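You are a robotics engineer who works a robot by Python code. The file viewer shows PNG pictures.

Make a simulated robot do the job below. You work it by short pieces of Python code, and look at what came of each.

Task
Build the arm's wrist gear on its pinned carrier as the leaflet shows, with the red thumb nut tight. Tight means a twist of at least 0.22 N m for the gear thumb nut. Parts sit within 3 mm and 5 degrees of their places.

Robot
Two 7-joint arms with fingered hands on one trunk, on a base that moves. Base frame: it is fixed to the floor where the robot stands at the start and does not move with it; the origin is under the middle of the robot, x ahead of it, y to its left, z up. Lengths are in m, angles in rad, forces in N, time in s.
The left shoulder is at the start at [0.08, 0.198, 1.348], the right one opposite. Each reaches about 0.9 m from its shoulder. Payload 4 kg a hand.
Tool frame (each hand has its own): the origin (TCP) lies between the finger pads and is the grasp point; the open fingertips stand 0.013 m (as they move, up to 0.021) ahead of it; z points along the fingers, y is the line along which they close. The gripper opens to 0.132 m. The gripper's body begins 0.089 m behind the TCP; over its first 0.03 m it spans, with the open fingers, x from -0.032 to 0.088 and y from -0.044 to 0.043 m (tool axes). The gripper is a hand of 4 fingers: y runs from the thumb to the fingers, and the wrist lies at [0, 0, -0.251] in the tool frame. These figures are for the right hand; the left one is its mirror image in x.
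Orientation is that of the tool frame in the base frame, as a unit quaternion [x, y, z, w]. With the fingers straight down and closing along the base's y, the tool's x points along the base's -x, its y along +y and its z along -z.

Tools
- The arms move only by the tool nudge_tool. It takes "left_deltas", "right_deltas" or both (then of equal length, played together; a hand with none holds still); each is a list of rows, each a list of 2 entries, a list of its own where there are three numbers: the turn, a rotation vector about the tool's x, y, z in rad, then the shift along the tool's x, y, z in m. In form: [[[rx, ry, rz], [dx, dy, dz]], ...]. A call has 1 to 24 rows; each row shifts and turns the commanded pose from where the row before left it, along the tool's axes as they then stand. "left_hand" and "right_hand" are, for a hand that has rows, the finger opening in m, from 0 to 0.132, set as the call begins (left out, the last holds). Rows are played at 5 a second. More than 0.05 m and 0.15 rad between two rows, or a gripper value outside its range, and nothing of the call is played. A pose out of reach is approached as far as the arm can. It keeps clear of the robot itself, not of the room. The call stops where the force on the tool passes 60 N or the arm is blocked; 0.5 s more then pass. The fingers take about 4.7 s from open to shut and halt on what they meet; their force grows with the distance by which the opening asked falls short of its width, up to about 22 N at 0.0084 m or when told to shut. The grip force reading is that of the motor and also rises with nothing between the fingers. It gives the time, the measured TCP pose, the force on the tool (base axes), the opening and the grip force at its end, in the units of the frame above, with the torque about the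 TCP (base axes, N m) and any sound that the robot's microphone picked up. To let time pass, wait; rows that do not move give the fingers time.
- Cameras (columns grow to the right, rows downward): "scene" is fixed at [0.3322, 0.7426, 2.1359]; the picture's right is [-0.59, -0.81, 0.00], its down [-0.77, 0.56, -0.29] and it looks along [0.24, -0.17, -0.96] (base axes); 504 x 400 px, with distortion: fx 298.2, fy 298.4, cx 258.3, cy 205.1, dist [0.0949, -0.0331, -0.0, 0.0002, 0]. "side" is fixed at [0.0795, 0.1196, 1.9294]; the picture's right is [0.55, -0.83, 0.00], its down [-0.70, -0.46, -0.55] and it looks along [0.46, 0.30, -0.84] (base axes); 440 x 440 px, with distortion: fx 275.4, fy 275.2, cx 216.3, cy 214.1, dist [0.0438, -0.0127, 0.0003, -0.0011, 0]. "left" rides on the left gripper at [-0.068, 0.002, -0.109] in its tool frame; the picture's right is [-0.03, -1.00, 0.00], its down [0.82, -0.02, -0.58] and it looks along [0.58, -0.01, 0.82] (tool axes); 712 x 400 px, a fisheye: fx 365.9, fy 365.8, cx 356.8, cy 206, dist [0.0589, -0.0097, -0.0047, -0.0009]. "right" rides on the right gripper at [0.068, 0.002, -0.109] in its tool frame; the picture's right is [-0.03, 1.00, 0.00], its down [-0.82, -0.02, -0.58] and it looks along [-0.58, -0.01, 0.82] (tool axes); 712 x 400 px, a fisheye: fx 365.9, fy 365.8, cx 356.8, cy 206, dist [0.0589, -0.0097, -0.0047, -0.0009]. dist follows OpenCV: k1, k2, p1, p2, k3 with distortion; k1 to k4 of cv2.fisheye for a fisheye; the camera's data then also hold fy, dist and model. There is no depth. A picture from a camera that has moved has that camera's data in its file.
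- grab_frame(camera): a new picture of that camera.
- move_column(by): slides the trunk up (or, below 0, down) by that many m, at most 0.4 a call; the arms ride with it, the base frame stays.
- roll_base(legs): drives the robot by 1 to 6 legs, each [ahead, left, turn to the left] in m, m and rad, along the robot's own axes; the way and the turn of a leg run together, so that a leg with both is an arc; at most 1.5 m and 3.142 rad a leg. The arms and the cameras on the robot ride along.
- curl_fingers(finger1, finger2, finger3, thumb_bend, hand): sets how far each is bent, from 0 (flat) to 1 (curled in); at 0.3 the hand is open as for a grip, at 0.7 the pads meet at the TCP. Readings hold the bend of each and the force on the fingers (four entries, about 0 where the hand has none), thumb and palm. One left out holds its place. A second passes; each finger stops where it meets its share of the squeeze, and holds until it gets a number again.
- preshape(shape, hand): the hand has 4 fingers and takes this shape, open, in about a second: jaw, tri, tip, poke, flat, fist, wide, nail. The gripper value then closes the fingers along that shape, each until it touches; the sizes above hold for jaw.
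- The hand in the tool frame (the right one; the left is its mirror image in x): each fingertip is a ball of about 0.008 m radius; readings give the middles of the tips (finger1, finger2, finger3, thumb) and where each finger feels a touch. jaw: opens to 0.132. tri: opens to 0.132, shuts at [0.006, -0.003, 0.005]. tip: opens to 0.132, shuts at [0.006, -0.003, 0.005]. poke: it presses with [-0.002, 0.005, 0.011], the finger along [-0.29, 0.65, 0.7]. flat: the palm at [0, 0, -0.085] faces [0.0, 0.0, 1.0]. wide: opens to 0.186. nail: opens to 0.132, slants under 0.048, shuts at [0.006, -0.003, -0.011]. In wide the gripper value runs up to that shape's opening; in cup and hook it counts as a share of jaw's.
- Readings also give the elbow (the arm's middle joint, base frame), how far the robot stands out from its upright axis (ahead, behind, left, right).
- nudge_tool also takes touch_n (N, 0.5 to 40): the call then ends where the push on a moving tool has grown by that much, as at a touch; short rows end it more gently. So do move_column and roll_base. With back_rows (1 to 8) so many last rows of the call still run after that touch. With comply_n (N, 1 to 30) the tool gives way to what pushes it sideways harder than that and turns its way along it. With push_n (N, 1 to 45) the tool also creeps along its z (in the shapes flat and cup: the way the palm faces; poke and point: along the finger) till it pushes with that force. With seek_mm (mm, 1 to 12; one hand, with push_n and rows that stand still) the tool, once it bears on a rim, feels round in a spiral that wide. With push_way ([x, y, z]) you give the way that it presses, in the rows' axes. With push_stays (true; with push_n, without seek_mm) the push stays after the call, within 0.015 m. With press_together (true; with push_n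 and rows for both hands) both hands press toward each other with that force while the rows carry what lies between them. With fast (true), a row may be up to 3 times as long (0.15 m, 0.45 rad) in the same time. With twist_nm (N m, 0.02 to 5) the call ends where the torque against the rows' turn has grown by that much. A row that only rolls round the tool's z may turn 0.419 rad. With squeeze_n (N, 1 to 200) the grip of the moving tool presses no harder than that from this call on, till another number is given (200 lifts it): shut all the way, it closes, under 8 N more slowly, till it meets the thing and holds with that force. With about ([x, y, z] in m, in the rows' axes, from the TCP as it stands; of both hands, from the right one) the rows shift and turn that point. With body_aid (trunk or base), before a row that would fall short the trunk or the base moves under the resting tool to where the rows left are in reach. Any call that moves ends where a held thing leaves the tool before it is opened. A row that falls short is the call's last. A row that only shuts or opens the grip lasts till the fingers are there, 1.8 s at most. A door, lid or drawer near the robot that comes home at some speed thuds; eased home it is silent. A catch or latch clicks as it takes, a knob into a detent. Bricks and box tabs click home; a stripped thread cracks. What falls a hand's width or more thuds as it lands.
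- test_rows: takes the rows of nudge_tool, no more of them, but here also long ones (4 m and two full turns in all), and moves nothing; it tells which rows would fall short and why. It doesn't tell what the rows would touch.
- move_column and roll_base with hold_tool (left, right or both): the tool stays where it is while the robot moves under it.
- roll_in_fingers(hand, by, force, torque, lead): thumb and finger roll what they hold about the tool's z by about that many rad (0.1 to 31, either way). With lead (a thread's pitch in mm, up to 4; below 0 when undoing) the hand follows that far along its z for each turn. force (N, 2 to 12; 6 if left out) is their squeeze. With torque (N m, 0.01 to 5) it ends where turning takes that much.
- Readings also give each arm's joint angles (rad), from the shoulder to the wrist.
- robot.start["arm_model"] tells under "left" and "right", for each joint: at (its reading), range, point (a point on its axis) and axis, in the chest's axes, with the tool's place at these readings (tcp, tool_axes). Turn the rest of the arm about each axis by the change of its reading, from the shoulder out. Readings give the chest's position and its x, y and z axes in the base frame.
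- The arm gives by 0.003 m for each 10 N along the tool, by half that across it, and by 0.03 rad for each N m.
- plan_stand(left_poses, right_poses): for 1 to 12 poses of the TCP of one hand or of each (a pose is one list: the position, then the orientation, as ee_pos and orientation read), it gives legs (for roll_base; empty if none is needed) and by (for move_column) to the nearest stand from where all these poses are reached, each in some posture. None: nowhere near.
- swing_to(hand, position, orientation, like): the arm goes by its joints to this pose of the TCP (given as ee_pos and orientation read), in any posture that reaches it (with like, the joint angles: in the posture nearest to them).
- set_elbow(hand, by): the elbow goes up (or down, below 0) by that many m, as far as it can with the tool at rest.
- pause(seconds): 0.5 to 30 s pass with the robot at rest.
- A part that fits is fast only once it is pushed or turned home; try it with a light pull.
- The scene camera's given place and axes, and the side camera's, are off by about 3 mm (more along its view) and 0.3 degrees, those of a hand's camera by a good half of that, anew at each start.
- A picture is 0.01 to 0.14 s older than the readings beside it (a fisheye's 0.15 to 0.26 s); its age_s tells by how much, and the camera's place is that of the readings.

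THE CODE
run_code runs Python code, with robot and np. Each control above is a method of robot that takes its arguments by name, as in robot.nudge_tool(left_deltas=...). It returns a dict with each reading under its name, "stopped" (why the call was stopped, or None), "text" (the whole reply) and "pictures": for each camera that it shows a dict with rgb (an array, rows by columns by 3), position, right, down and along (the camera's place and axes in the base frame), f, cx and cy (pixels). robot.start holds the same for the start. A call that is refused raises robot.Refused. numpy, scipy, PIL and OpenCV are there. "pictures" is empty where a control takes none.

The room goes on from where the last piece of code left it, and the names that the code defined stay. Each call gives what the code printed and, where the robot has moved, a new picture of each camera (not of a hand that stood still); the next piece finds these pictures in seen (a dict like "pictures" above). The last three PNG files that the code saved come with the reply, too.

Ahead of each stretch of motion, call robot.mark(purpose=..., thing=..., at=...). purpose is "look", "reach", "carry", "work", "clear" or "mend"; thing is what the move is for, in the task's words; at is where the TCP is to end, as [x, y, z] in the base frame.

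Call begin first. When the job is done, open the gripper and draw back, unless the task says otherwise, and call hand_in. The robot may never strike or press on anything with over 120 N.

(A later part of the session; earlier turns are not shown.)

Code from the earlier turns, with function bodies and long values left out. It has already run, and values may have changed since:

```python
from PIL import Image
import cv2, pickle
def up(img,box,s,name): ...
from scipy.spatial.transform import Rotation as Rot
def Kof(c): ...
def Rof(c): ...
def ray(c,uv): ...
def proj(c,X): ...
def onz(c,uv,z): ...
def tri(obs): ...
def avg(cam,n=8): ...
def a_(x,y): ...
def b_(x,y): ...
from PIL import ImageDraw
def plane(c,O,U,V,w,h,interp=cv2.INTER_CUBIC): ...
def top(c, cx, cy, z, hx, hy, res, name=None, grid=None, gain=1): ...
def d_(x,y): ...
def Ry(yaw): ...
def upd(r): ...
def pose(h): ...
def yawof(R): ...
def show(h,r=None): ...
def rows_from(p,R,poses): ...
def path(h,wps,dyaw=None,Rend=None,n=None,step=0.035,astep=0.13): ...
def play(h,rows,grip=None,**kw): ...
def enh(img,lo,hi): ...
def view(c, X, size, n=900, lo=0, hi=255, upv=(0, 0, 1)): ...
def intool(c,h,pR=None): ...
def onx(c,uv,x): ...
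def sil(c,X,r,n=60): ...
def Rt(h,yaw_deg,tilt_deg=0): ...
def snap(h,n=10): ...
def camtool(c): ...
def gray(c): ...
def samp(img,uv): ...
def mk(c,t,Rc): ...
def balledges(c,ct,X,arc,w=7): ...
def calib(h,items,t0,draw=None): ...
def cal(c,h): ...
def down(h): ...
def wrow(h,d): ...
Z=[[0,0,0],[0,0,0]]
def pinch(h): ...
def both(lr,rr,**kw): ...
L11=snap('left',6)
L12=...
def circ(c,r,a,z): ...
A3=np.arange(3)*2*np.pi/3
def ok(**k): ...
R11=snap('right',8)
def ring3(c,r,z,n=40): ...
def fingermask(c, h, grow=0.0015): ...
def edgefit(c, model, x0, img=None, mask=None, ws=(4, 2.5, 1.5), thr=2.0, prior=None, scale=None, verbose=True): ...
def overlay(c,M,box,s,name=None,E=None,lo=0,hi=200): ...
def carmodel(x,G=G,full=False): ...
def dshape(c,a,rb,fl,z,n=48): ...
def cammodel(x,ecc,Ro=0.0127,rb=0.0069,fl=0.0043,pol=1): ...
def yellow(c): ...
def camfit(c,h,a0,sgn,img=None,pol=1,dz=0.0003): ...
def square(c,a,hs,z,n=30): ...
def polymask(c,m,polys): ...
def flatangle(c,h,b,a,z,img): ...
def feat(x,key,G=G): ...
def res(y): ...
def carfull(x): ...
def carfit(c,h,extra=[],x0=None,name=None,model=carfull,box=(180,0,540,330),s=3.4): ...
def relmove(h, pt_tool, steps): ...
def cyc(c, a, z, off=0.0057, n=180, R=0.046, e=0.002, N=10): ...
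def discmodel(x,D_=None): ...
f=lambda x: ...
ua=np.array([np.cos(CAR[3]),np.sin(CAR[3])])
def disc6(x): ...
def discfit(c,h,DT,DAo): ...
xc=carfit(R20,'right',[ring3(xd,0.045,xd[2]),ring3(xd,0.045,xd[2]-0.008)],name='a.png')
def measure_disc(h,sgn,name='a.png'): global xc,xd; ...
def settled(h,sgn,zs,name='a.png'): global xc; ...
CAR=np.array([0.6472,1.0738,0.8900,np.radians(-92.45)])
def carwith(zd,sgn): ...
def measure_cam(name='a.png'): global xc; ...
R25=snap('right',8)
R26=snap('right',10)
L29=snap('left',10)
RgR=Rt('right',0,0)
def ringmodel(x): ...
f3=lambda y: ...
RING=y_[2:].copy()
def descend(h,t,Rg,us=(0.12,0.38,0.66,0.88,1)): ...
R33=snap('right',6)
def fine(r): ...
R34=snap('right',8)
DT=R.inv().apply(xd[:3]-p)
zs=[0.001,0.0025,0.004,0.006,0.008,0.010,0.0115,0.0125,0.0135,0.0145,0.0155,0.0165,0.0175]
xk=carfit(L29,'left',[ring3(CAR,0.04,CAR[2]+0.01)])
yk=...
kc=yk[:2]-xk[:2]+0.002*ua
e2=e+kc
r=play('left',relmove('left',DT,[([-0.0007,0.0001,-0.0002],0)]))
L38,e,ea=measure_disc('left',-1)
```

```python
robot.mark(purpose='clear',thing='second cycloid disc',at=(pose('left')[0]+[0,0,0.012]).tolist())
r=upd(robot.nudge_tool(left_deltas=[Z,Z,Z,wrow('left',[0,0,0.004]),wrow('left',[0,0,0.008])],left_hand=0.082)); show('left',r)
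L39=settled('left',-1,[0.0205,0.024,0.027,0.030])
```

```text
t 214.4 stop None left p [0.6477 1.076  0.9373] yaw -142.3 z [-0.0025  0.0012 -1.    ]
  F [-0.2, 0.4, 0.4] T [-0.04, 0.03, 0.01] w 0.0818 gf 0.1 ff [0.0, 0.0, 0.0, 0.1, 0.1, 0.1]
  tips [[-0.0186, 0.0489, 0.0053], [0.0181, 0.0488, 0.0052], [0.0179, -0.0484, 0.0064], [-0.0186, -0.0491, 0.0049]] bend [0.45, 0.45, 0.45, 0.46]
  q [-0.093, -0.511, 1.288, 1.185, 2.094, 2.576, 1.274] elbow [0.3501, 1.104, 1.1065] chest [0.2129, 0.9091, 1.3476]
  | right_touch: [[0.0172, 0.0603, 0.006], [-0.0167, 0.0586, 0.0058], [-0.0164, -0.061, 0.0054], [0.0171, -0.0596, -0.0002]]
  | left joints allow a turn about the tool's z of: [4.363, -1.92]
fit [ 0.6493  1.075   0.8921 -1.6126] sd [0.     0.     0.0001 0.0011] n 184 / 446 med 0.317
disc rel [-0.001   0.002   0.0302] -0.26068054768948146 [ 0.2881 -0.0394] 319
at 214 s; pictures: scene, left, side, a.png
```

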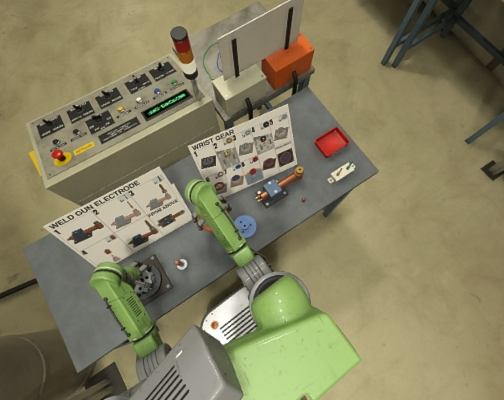

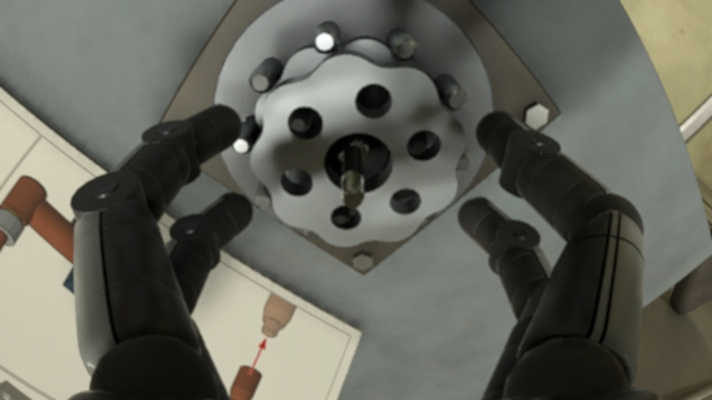

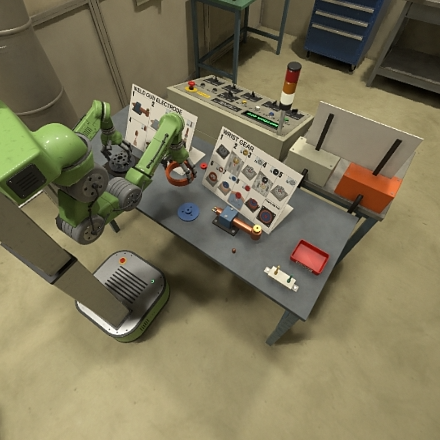

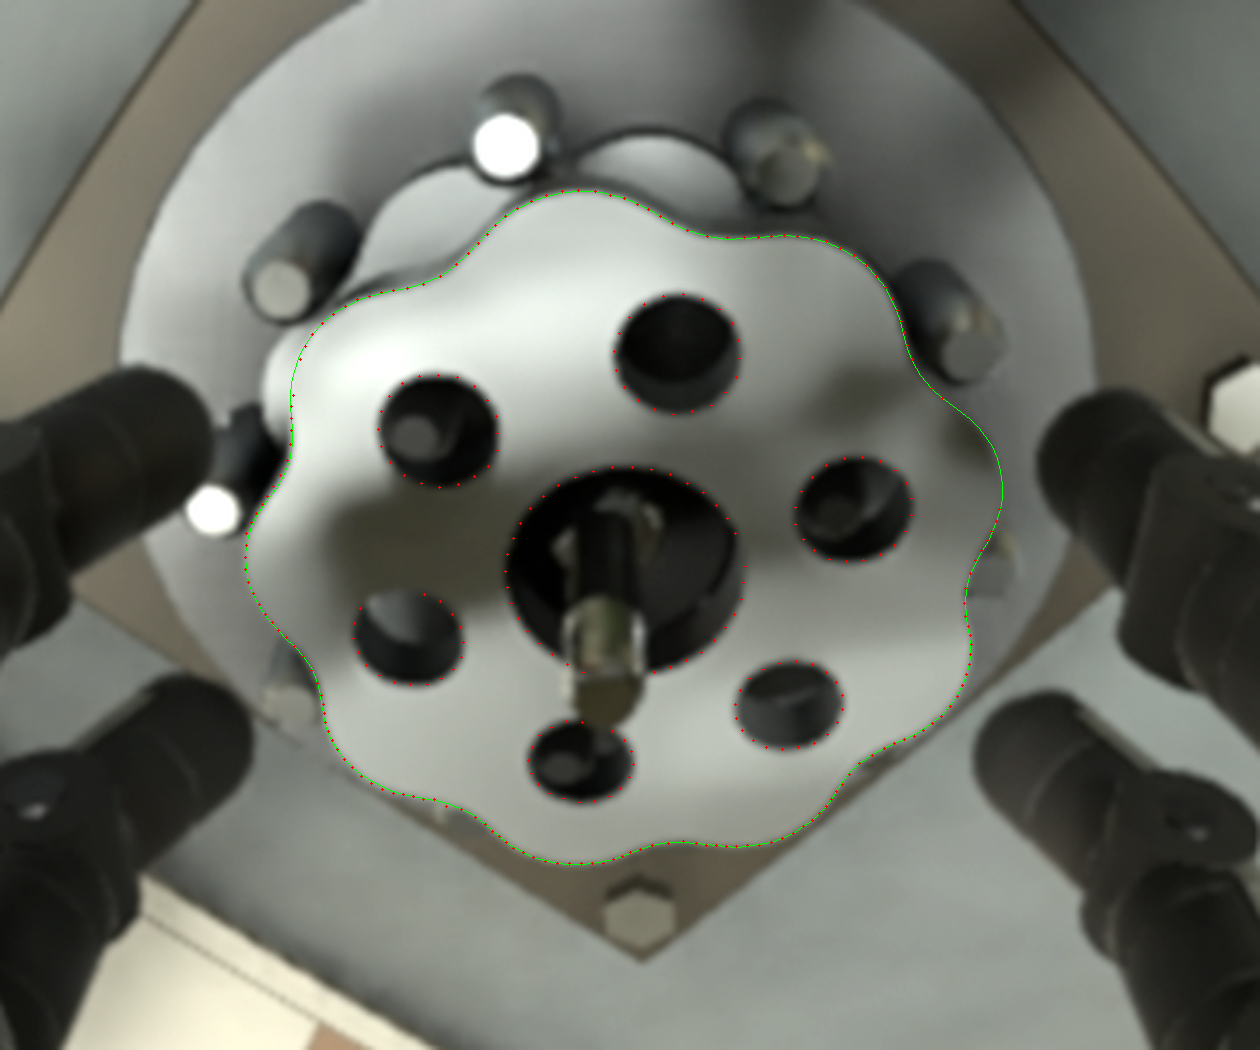

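```python
L39b=snap('left',30); cc=cal(L39b,'left')
im=top(cc,xc[0],xc[1]+0.002,xc[2]+0.0202,0.02,0.02,0.00004,None,None,3.0); d=ImageDraw.Draw(im)
def dr(d,Pn,c0,col,res=0.00004,h=0.02):
    for X in Pn: u=(c0[1]+h-X[1])/res; v=(c0[0]+h-X[0])/res; d.ellipse([u-1.5,v-1.5,u+1.5,v+1.5],fill=col)
c0=[xc[0],xc[1]+0.002]
dr(d,ring3(xc[:2]+[-0.001,0.002],0.0132,0),c0,(0,255,0)); dr(d,ring3(xc[:2]-0.002*ua+kc,0.0127,0),c0,(255,0,0))
im.save('a.png')
up(enh(L39b['rgb'],0,80),(315,120,400,205),12,'b.png')
```

```text
at 214 s; pictures: a.png, b.png
```

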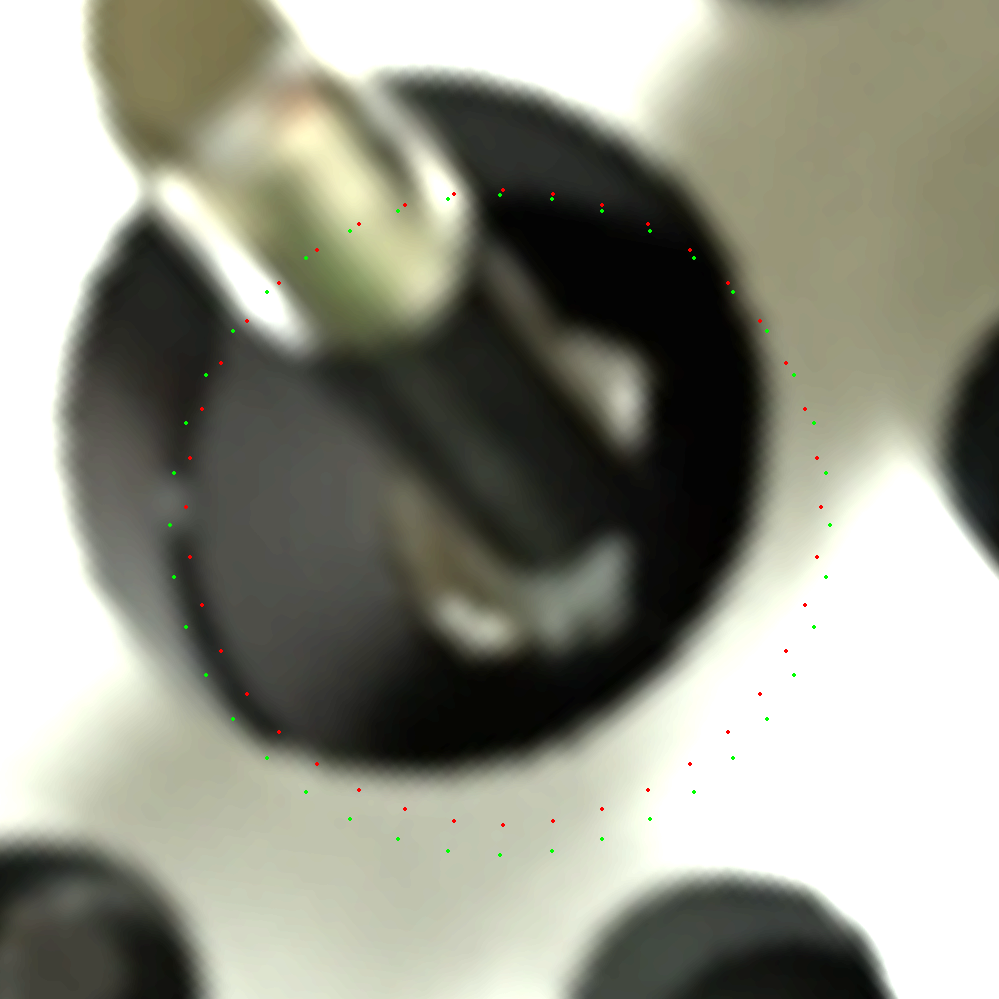

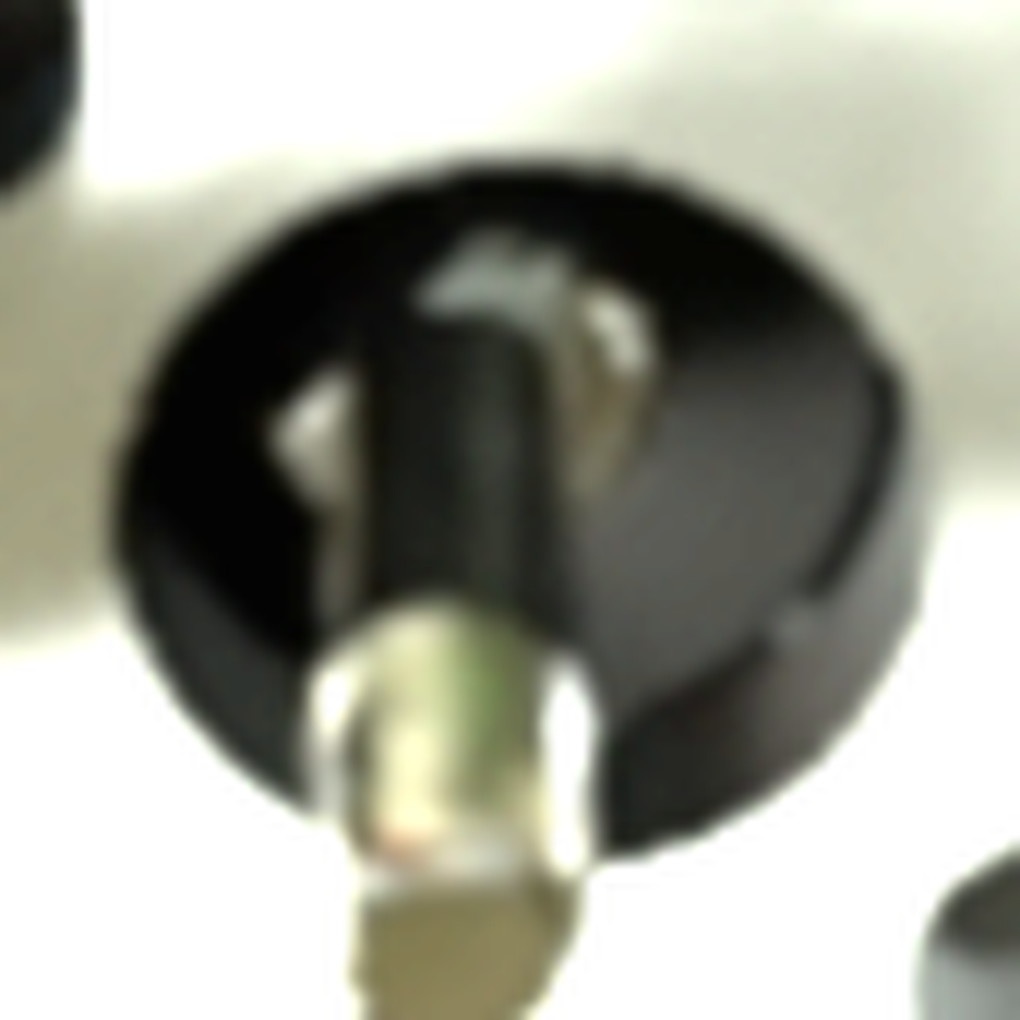

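```python
robot.mark(purpose='mend',thing='second cycloid disc',at=(pose('left')[0]+[0.0045,0,-0.009]).tolist())
st=[([0.0005,0,-0.003],0),([0.0015,0,-0.007],0),([0.0022,0,-0.009],0),([0.003,0,-0.009],0),([0.0038,0,-0.009],0),([0.0045,0,-0.009],0)]
r=play('left',relmove('left',np.zeros(3),st),touch_n=4); show('left',r)
L40=settled('left',-1,[0.0205,0.024,0.027,0.030])
```

```text
t 215.9 stop None left p [0.6522 1.0743 0.9273] yaw -142.3 z [-0.0044  0.0006 -1.    ]
  F [0.3, 0.0, 0.4] T [0.01, 0.01, 0.01] w 0.0818 gf 0.0 ff [0.1, 0.0, 0.0, 0.0, 0.0, 0.0]
  tips [[-0.0186, 0.0489, 0.0053], [0.0181, 0.0488, 0.0052], [0.0179, -0.0484, 0.0064], [-0.0186, -0.0491, 0.0049]] bend [0.45, 0.45, 0.45, 0.46]
  q [-0.093, -0.476, 1.237, 1.187, 2.121, 2.543, 1.3] elbow [0.3533, 1.102, 1.1018] chest [0.2131, 0.9092, 1.3476]
  | right_touch: [[0.0171, 0.0599, 0.0058], [-0.0169, 0.0591, 0.0065], [-0.0164, -0.0609, 0.005], [0.017, -0.06, -0.0002]]
  | left joints allow a turn about the tool's z of: [4.538, -1.92]
fit [ 0.6502  1.073   0.8884 -1.6159] sd [0.     0.     0.0001 0.0013] n 174 / 446 med 0.347
disc rel [-0.0009  0.002   0.0299] -0.36059988623103384 [ 0.2682 -0.4191] 311
at 216 s; pictures: scene, left, side, a.png
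```

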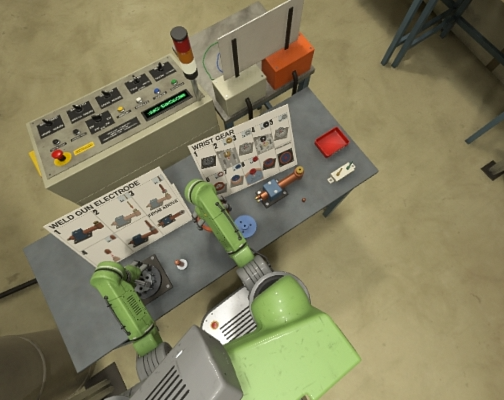

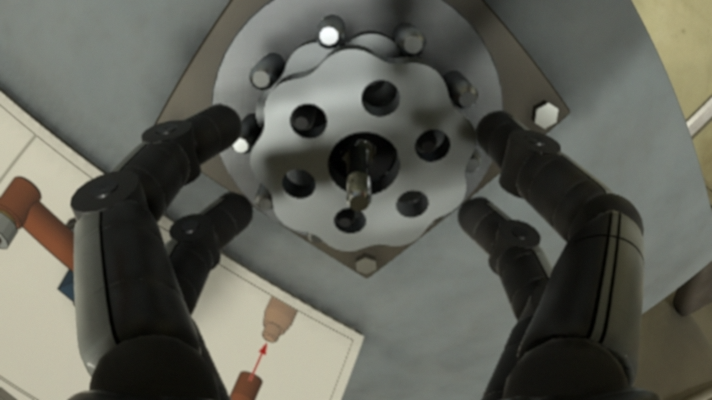

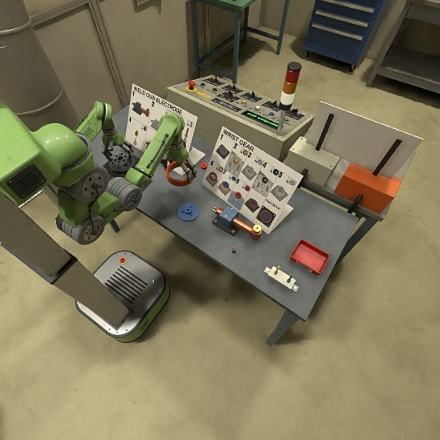

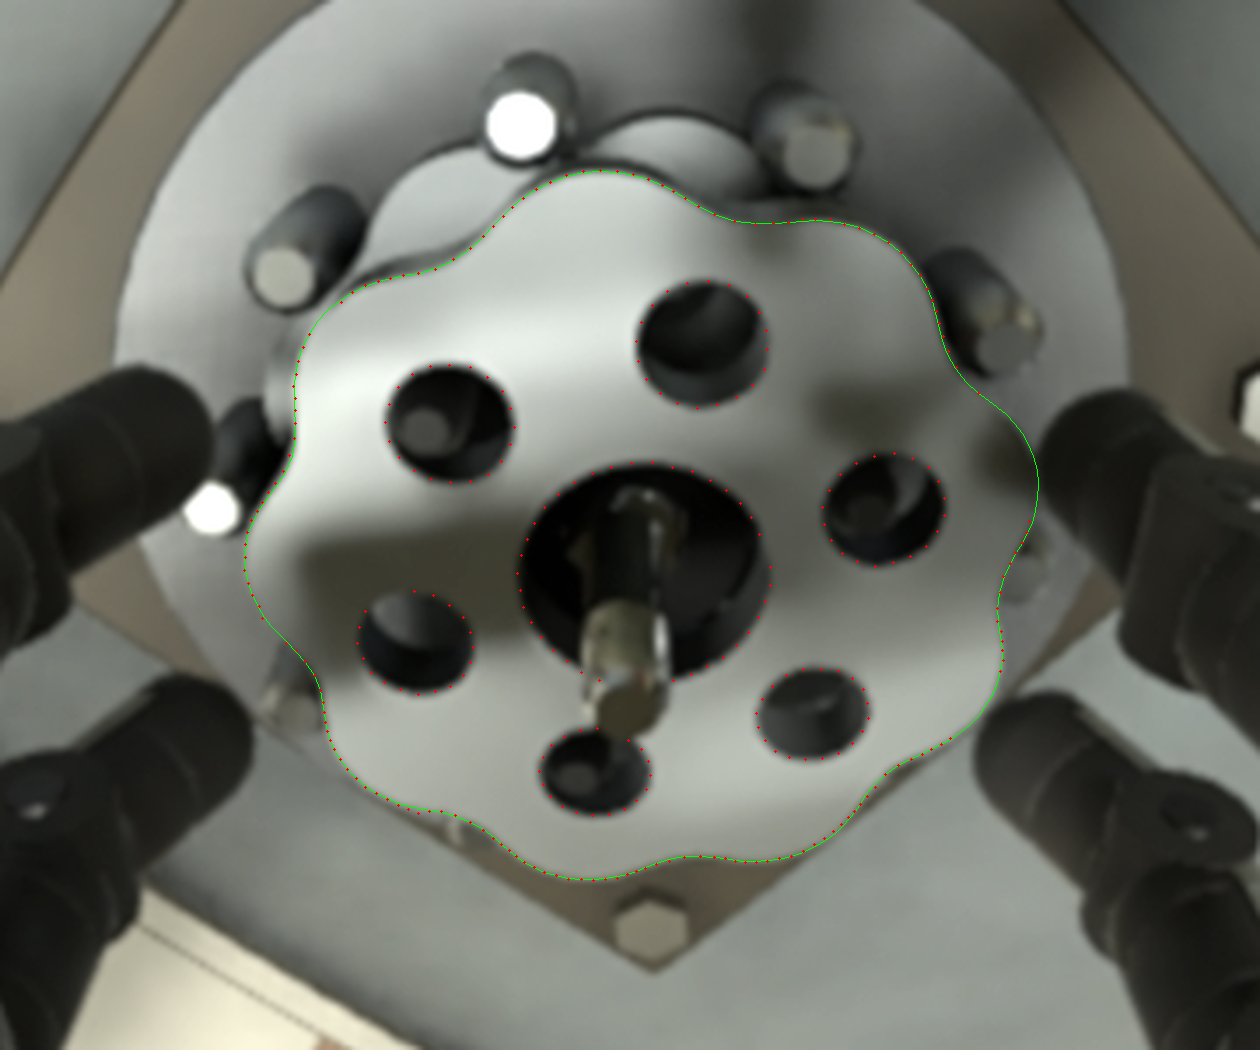

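```python
st=[([0.0003,0,-0.0015],0),([0.0008,-0.0002,-0.002],0),([0.0013,-0.0004,-0.002],0),([0.0018,-0.0005,-0.002],0)]
r=play('left',relmove('left',np.zeros(3),st),touch_n=4); show('left',r)
L41=settled('left',-1,[0.0205,0.024,0.027,0.030])
```

```text
t 217.0 stop None left p [0.6535 1.0756 0.9272] yaw -142.3 z [-0.0044  0.0006 -1.    ]
  F [-0.4, 0.2, -0.5] T [-0.01, 0.02, -0.05] w 0.0818 gf 0.0 ff [0.1, 0.0, 0.0, 0.0, 0.0, 0.1]
  tips [[-0.0186, 0.0489, 0.0053], [0.0181, 0.0488, 0.0052], [0.0179, -0.0484, 0.0064], [-0.0186, -0.0491, 0.0049]] bend [0.45, 0.45, 0.45, 0.46]
  q [-0.091, -0.464, 1.227, 1.182, 2.126, 2.538, 1.304] elbow [0.3576, 1.1002, 1.0992] chest [0.2131, 0.9091, 1.3476]
  | right_touch: [[0.0162, 0.0603, 0.0062], [-0.0163, 0.0582, 0.0064], [-0.0173, -0.0609, 0.0052], [0.0169, -0.0603, 0.0002]]
  | left joints allow a turn about the tool's z of: [4.538, -1.92]
fit [ 0.6485  1.0744  0.8905 -1.6136] sd [0.     0.     0.0001 0.001 ] n 229 / 446 med 0.373
disc rel [0.0004 0.0021 0.0203] 0.1269546911346809 [-0.4806  0.3447] 305
at 217 s; pictures: scene, side, a.png
```

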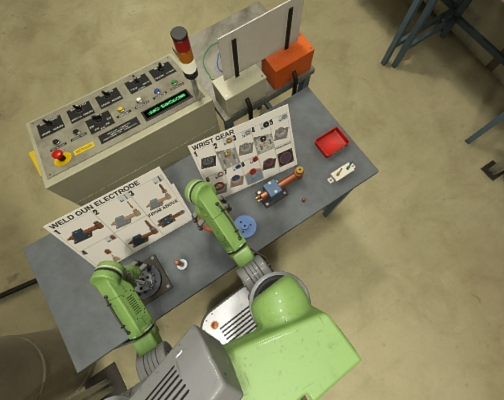

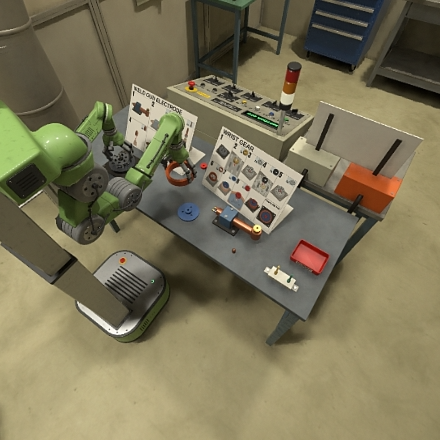

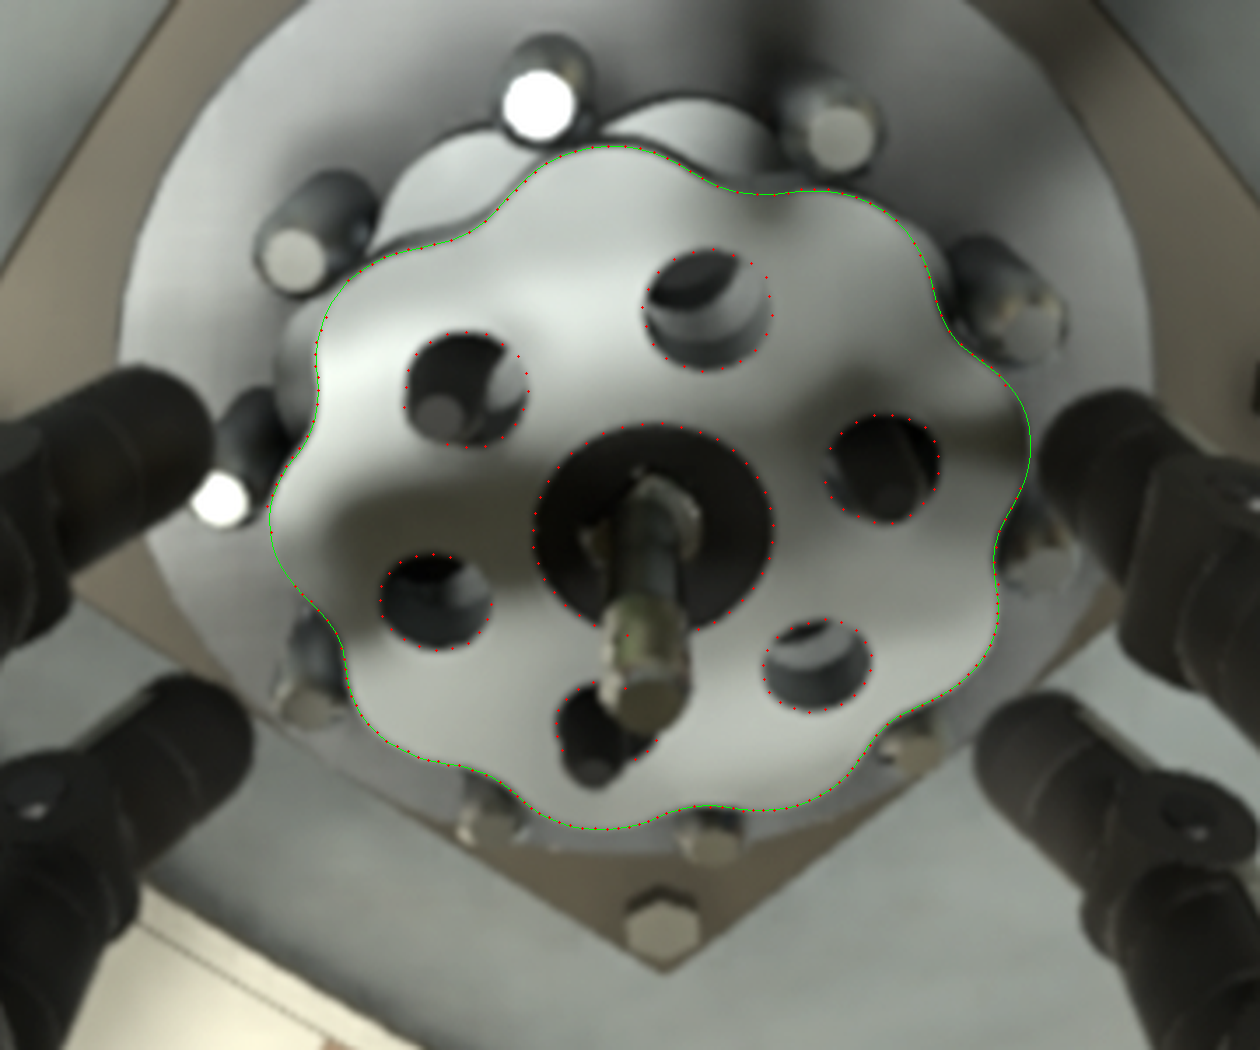

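```python
def rb_(c): im_=c['rgb'].astype(float); return im_[...,0]-im_[...,2]
def ring6(x):
    Rq=Rot.from_rotvec([x[3],x[4],0]); far=np.cos(np.linspace(0,2*np.pi,80,endpoint=False))>-0.3
    return [(Rq.apply(ring3([0,0],RING[1],0,120))+x[:3],1),(Rq.apply(ring3([0,0],RING[2],0,100))+x[:3],-1),(Rq.apply(ring3([0,0],RING[2],-RING[0],80))+x[:3],-1,far)]
for c in (R33,R34):
    p,R=c['pose']; x,E=edgefit(cal(c,'right'),ring6,np.r_[p+[0,0,0.005],0,0],img=rb_(c),mask=fingermask(c,'right'),ws=(6,4,3,2)); GT=R.inv().apply(x[:3]-p); print(GT)
tr=np.r_[CAR[:2],0.988]-RgR.apply(GT)
lr=path('left',[[0.652,1.085,0.985],[0.65,1.2,1.0],[0.65,1.34,1.0]],Rend=Rt('left',200,0),n=12)+[Z]*3
rr=[Z]*2+path('right',[[0.665,0.92,1.017],[0.652,1.02,1.008],tr],Rend=RgR,n=13); ok(left_deltas=lr,right_deltas=rr)
robot.mark(purpose='carry',thing='orange ring',at=[tr[0],tr[1],0.917])
r=both(lr,rr); fine(r); show('right',r)
def carring(x): return carfull(x)+discmodel(np.r_[x[:2]-0.002*ua+[0.0003,0],x[2]+0.0203,x[3]])[:2]
def measure_ring(name='a.png'):
    global xg,xc
    c=snap('right',10); p,R=c['pose']; cc=cal(c,'right')
    xg,E=edgefit(cc,ring6,np.r_[p+R.apply(GT),0,0],img=rb_(c),mask=fingermask(c,'right'),ws=(3,2))
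    im_=c['rgb'].astype(float); red=((im_[...,0]>1.6*im_[...,2]+4)).astype(np.uint8); m=np.maximum(fingermask(c,'right'),cv2.dilate(red,np.ones((5,5),np.uint8))); best=None
    for d in [(0,0),(0.002,0),(-0.002,0),(0,0.002),(0,-0.002)]:
        x,E=edgefit(cc,carring,CAR+np.r_[d,0,0],mask=m,ws=(5,3,2,1.5),verbose=False)
        if best is None or len(E)>len(best[1]): best=(x,E)
    xc,E=edgefit(cc,carring,best[0],mask=m,ws=(2,1.5))
    overlay(cc,carring(xc)+ring6(xg),(150,0,570,330),3.2,name,E)
    e=xc[:2]-xg[:2]; print('err',e,'bottom over face',xg[2]-RING[0]-xc[2]); return c,e
R42,e=measure_ring()
```

```text
fit [ 0.8266  0.093   0.8915 -0.0048  0.0012] sd [0.     0.     0.0001 0.0012 0.0014] n 213 / 300 med 0.199
[ 0.0001 -0.0006 -0.005 ]
fit [ 0.6787  0.7076  1.0193 -0.0068 -0.0162] sd [0.     0.     0.0001 0.0011 0.0013] n 212 / 300 med 0.194
[ 0.0002 -0.0007 -0.0046]
t 221.2 stop None right p [0.6491 1.0742 0.9838] yaw -0.0 z [ 0.    -0.004 -1.   ]
  F [-0.7, -0.6, -2.6] T [-0.02, -0.04, 0.03] w 0.1166 gf 13.9 ff [13.1, 11.7, 14.2, 0.0, 10.3, 0.0]
  tips [[0.018, 0.0652, 0.0064], [-0.018, 0.064, 0.0058], [-0.0174, -0.0658, 0.0059], [0.0183, -0.0667, 0.0062]] bend [0.36, 0.36, 0.35, 0.35]
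  q [-0.791, 0.243, 0.939, 0.766, 2.124, 2.538, 1.349] elbow [0.4375, 0.8614, 1.1571] chest [0.214, 0.9111, 1.3503]
  | right_touch: [[0.0173, 0.06, 0.0062], [-0.0171, 0.0584, 0.0061], [-0.0174, -0.0615, 0.0043], [0.0174, -0.0606, 0.0006]]
  | left joints allow a turn about the tool's z of: [3.316, -2.967]
  | right joints allow a turn about the tool's z of: [1.92, -4.538]
fit [ 0.6489  1.0734  0.9886 -0.0115 -0.011 ] sd [0.     0.     0.0001 0.001  0.0013] n 212 / 300 med 0.165
fit [ 0.6475  1.0723  0.8908 -1.6125] sd [0.0001 0.     0.0001 0.0011] n 395 / 666 med 0.297
err [-0.0014 -0.001 ] bottom over face 0.06598796055490852
at 221 s; pictures: scene, right, left, side, a.png
```

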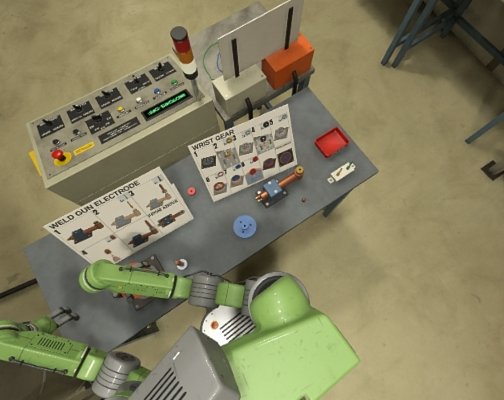

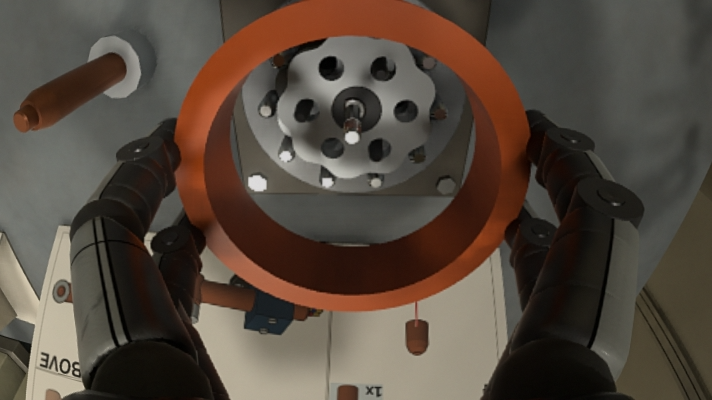

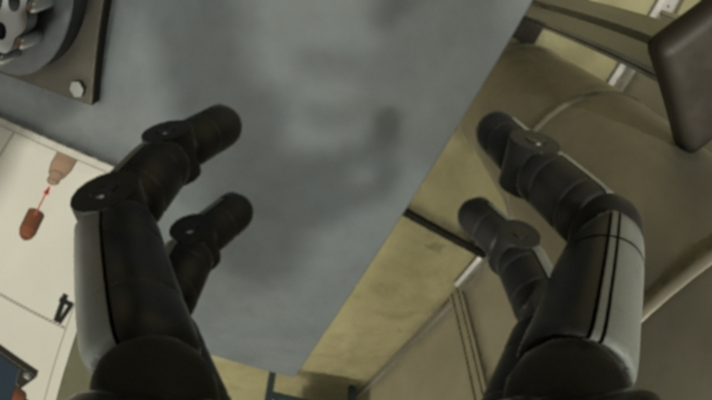

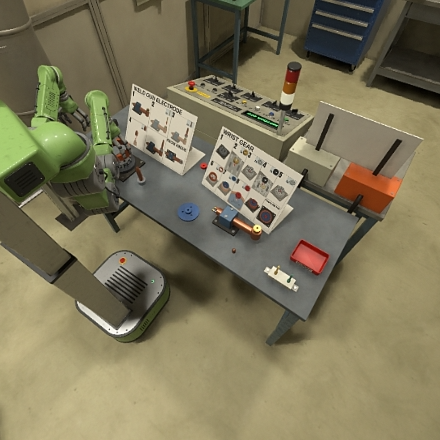

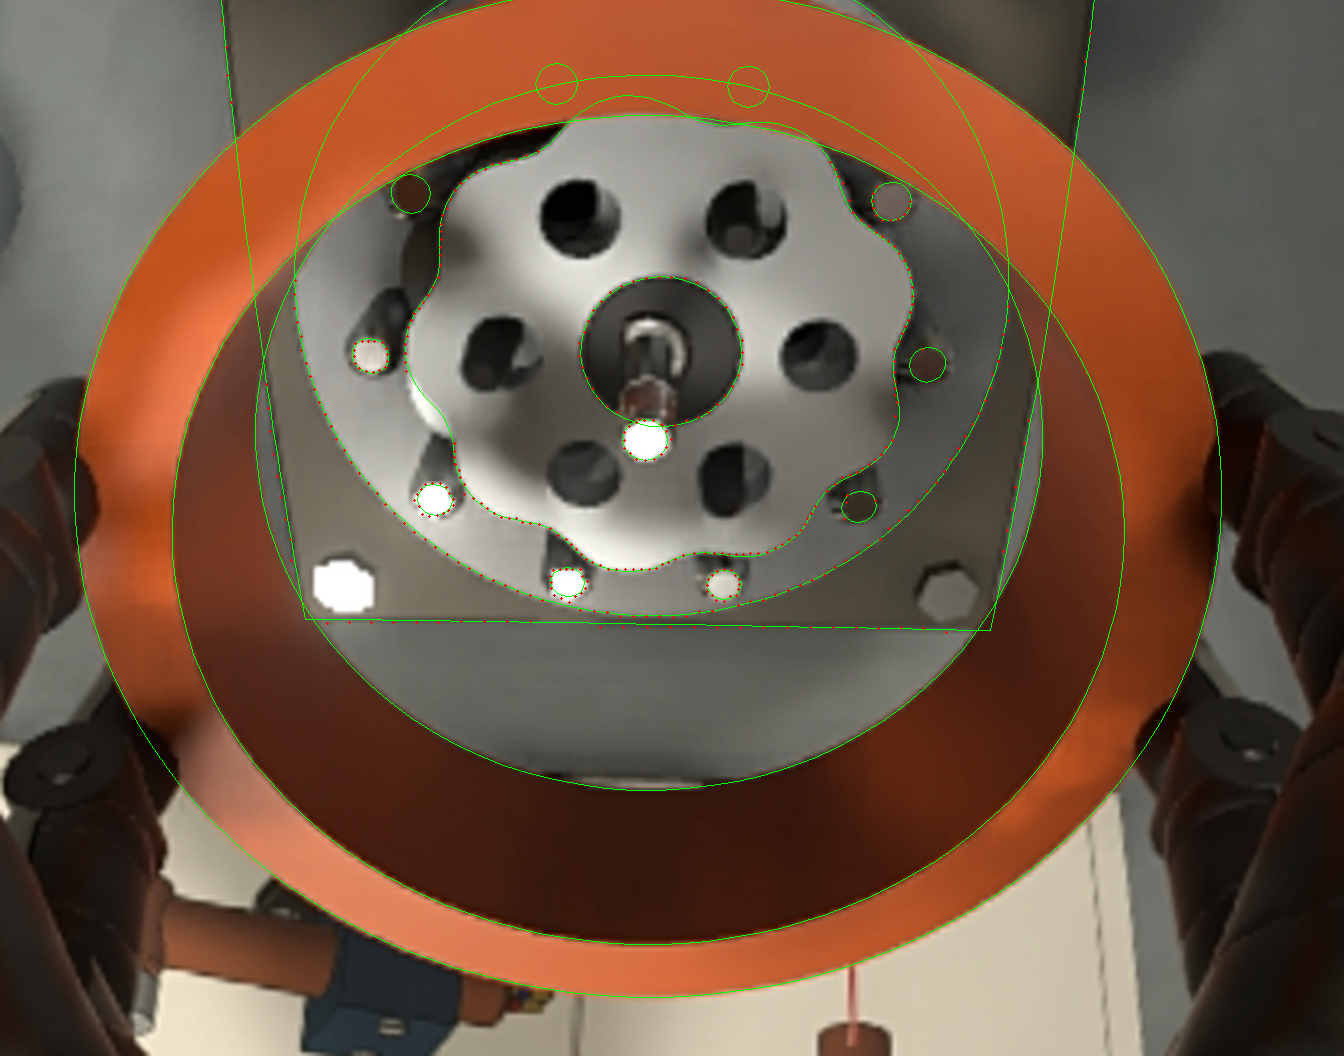

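```python
r=play('right',relmove('right',GT,[([-0.0013*min(1,z/0.015),-0.0005*min(1,z/0.015),-z],0) for z in (0.005,0.016,0.028,0.037,0.041)])); fine(r)
R43,e=measure_ring()
zs=[0.0015,0.003,0.005,0.007,0.010,0.014,0.018,0.021,0.023,0.0245,0.026,0.027,0.028]
if np.linalg.norm(e)<0.0025:
    r=play('right',relmove('right',GT,[([e[0]*.5,e[1]*.5,-z],0) for z in zs]),touch_n=5); show('right',r)
    R44,e=measure_ring()
```

```text
fit [ 0.6466  1.0745  0.9458 -0.0116 -0.008 ] sd [0.     0.     0.0001 0.0011 0.0013] n 212 / 300 med 0.127
fit [ 0.6482  1.0746  0.8874 -1.6112] sd [0.     0.     0.0001 0.0012] n 275 / 666 med 0.294
err [0.0015 0.0002] bottom over face 0.02659467340341648
t 226.2 stop stopped in row 13 (right hand): the force on the tool changed by as much as was asked; the commanded pose now lies on the row's line, as far along as the tool got right p [0.6476 1.0737 0.9167] yaw -0.0 z [-0.004  0.    -1.   ]
  F [2.2, 0.2, -1.6] T [0.01, 0.09, 0.01] w 0.1168 gf 14.0 ff [12.8, 11.9, 15.4, 0.0, 10.1, 0.1]
  tips [[0.018, 0.0652, 0.0064], [-0.018, 0.064, 0.0058], [-0.0174, -0.0658, 0.0059], [0.0181, -0.0663, 0.0055]] bend [0.36, 0.36, 0.35, 0.35]
  q [-0.791, 0.255, 0.721, 0.862, 2.286, 2.323, 1.506] elbow [0.4329, 0.8554, 1.1246] chest [0.2143, 0.9113, 1.3503]
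  | right_touch: [[0.0173, 0.0597, 0.006], [-0.017, 0.0587, 0.0059], [-0.0166, -0.0606, 0.0049], [0.0168, -0.0603, 0.0008]]
  | right joints allow a turn about the tool's z of: [1.571, -4.712]
  | stopped in row 13 (right hand): the force on the tool changed by as much as was asked; the commanded pose now lies on the row's line, as far along as the tool got
fit [ 0.6476  1.0729  0.9215 -0.0057 -0.0004] sd [0.     0.     0.0001 0.0012 0.0016] n 179 / 300 med 0.186
fit [ 0.6476  1.0733  0.8906 -1.6069] sd [0.     0.     0.0001 0.0013] n 210 / 666 med 0.209
err [0.     0.0004] bottom over face -0.0008296397499057973
at 226 s; pictures: scene, right, side, a.png
```

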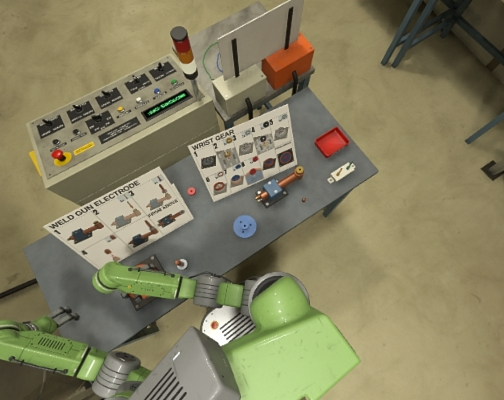

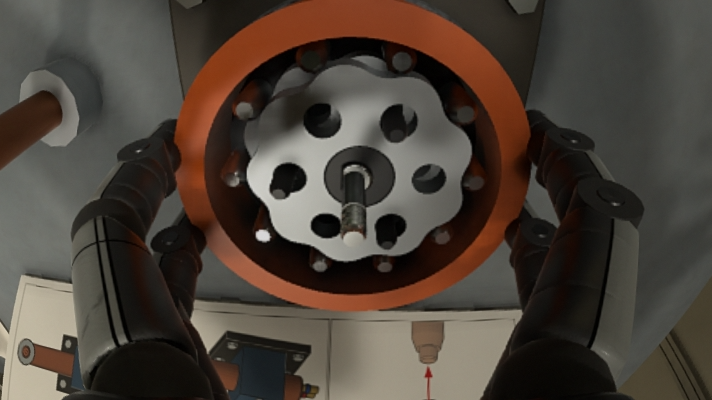

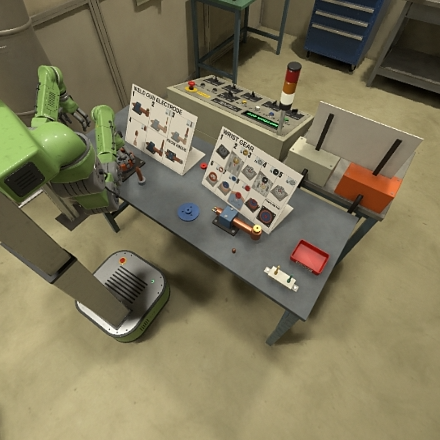

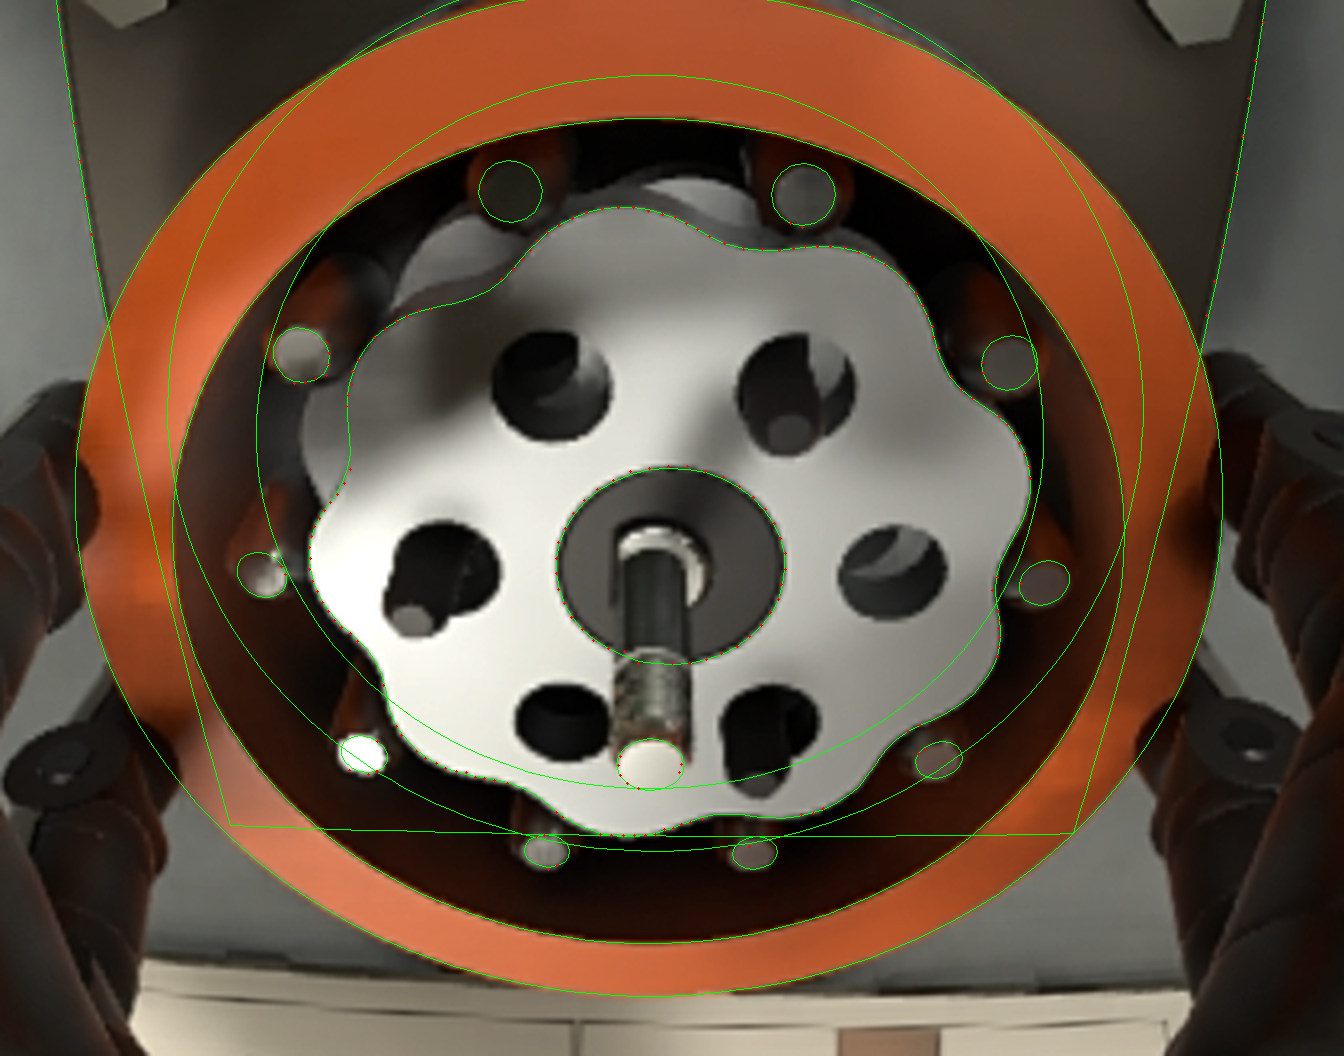

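```python
W=Image.new('RGB',(1500,1000))
for i,(c,h) in enumerate([(R26,'right'),(R25,'right'),(L12,'left')]):
    W.paste(view(cal(c,h),[0.598,0.618,0.872],0.12,500,0,200)[0],(i*500,0))
for i,(c,h) in enumerate([(R26,'right'),(L11,'left')]):
    W.paste(view(cal(c,h),[0.868,0.718,0.868],0.06,500,0,200)[0],(i*500,500))
W.paste(top(cal(R26,'right'),0.598,0.618,0.868,0.06,0.06,0.00024,None,0.01,1.5),(1000,500))
W.save('a.png')
def cover(x,CV):
    Rp,Rh,hh,rh,rc=CV; c=x[:2];z=x[2];a=x[3]
    return [(ring3(c,Rp,z,100),1),(ring3(c,rc,z+hh,20),-1)]+[(ring3(q,rh,z,20),-1) for q in circ(c,0.026,a+A3,z)]+[(ring3(c,Rh,z+hh,50),0)]
def blue(c): return c['rgb'][...,2].astype(float)
ims=[]
for c,h,box in [(R26,'right',(160,0,330,130)),(R11,'right',(200,0,370,130)),(R25,'right',(0,10,170,140))]:
    f=lambda y: cover(y[:4],y[4:])
    y_,E=edgefit(cal(c,h),f,[0.598,0.618,0.868,np.radians(5),0.051,0.016,0.012,0.0042,0.0045],img=blue(c),mask=fingermask(c,h),ws=(6,4,3,2),prior=lambda y:[(y[2]-0.868)/0.001]); print(np.degrees(y_[3]))
    ims.append(overlay(cal(c,h),f(y_),box,4,None,E))
W=Image.new('RGB',(1360,1040))
for i,im in enumerate(ims): W.paste(im,((i%2)*680,(i//2)*520))
W.save('b.png')
```

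```text
fit [0.5977 0.6184 0.8682 0.1299 0.0503 0.016  0.0118 0.0044 0.0043] sd [0.0001 0.0002 0.0005 0.0025 0.0001 0.0001 0.0002 0.     0.0001] n 189 / 230 med 0.107
7.4449834084492785
fit [0.5969 0.6196 0.8681 0.1316 0.0504 0.016  0.0119 0.0044 0.0044] sd [0.0001 0.0001 0.0004 0.003  0.0001 0.0001 0.0003 0.0001 0.0001] n 177 / 230 med 0.103
7.542372218023397
fit [0.5988 0.6177 0.868  0.1302 0.0503 0.016  0.0122 0.0043 0.0043] sd [0.0001 0.0004 0.0004 0.0048 0.0001 0.0001 0.0001 0.0001 0.0001] n 203 / 230 med 0.122
7.460041521563894
at 226 s; pictures: a.png, b.png
```

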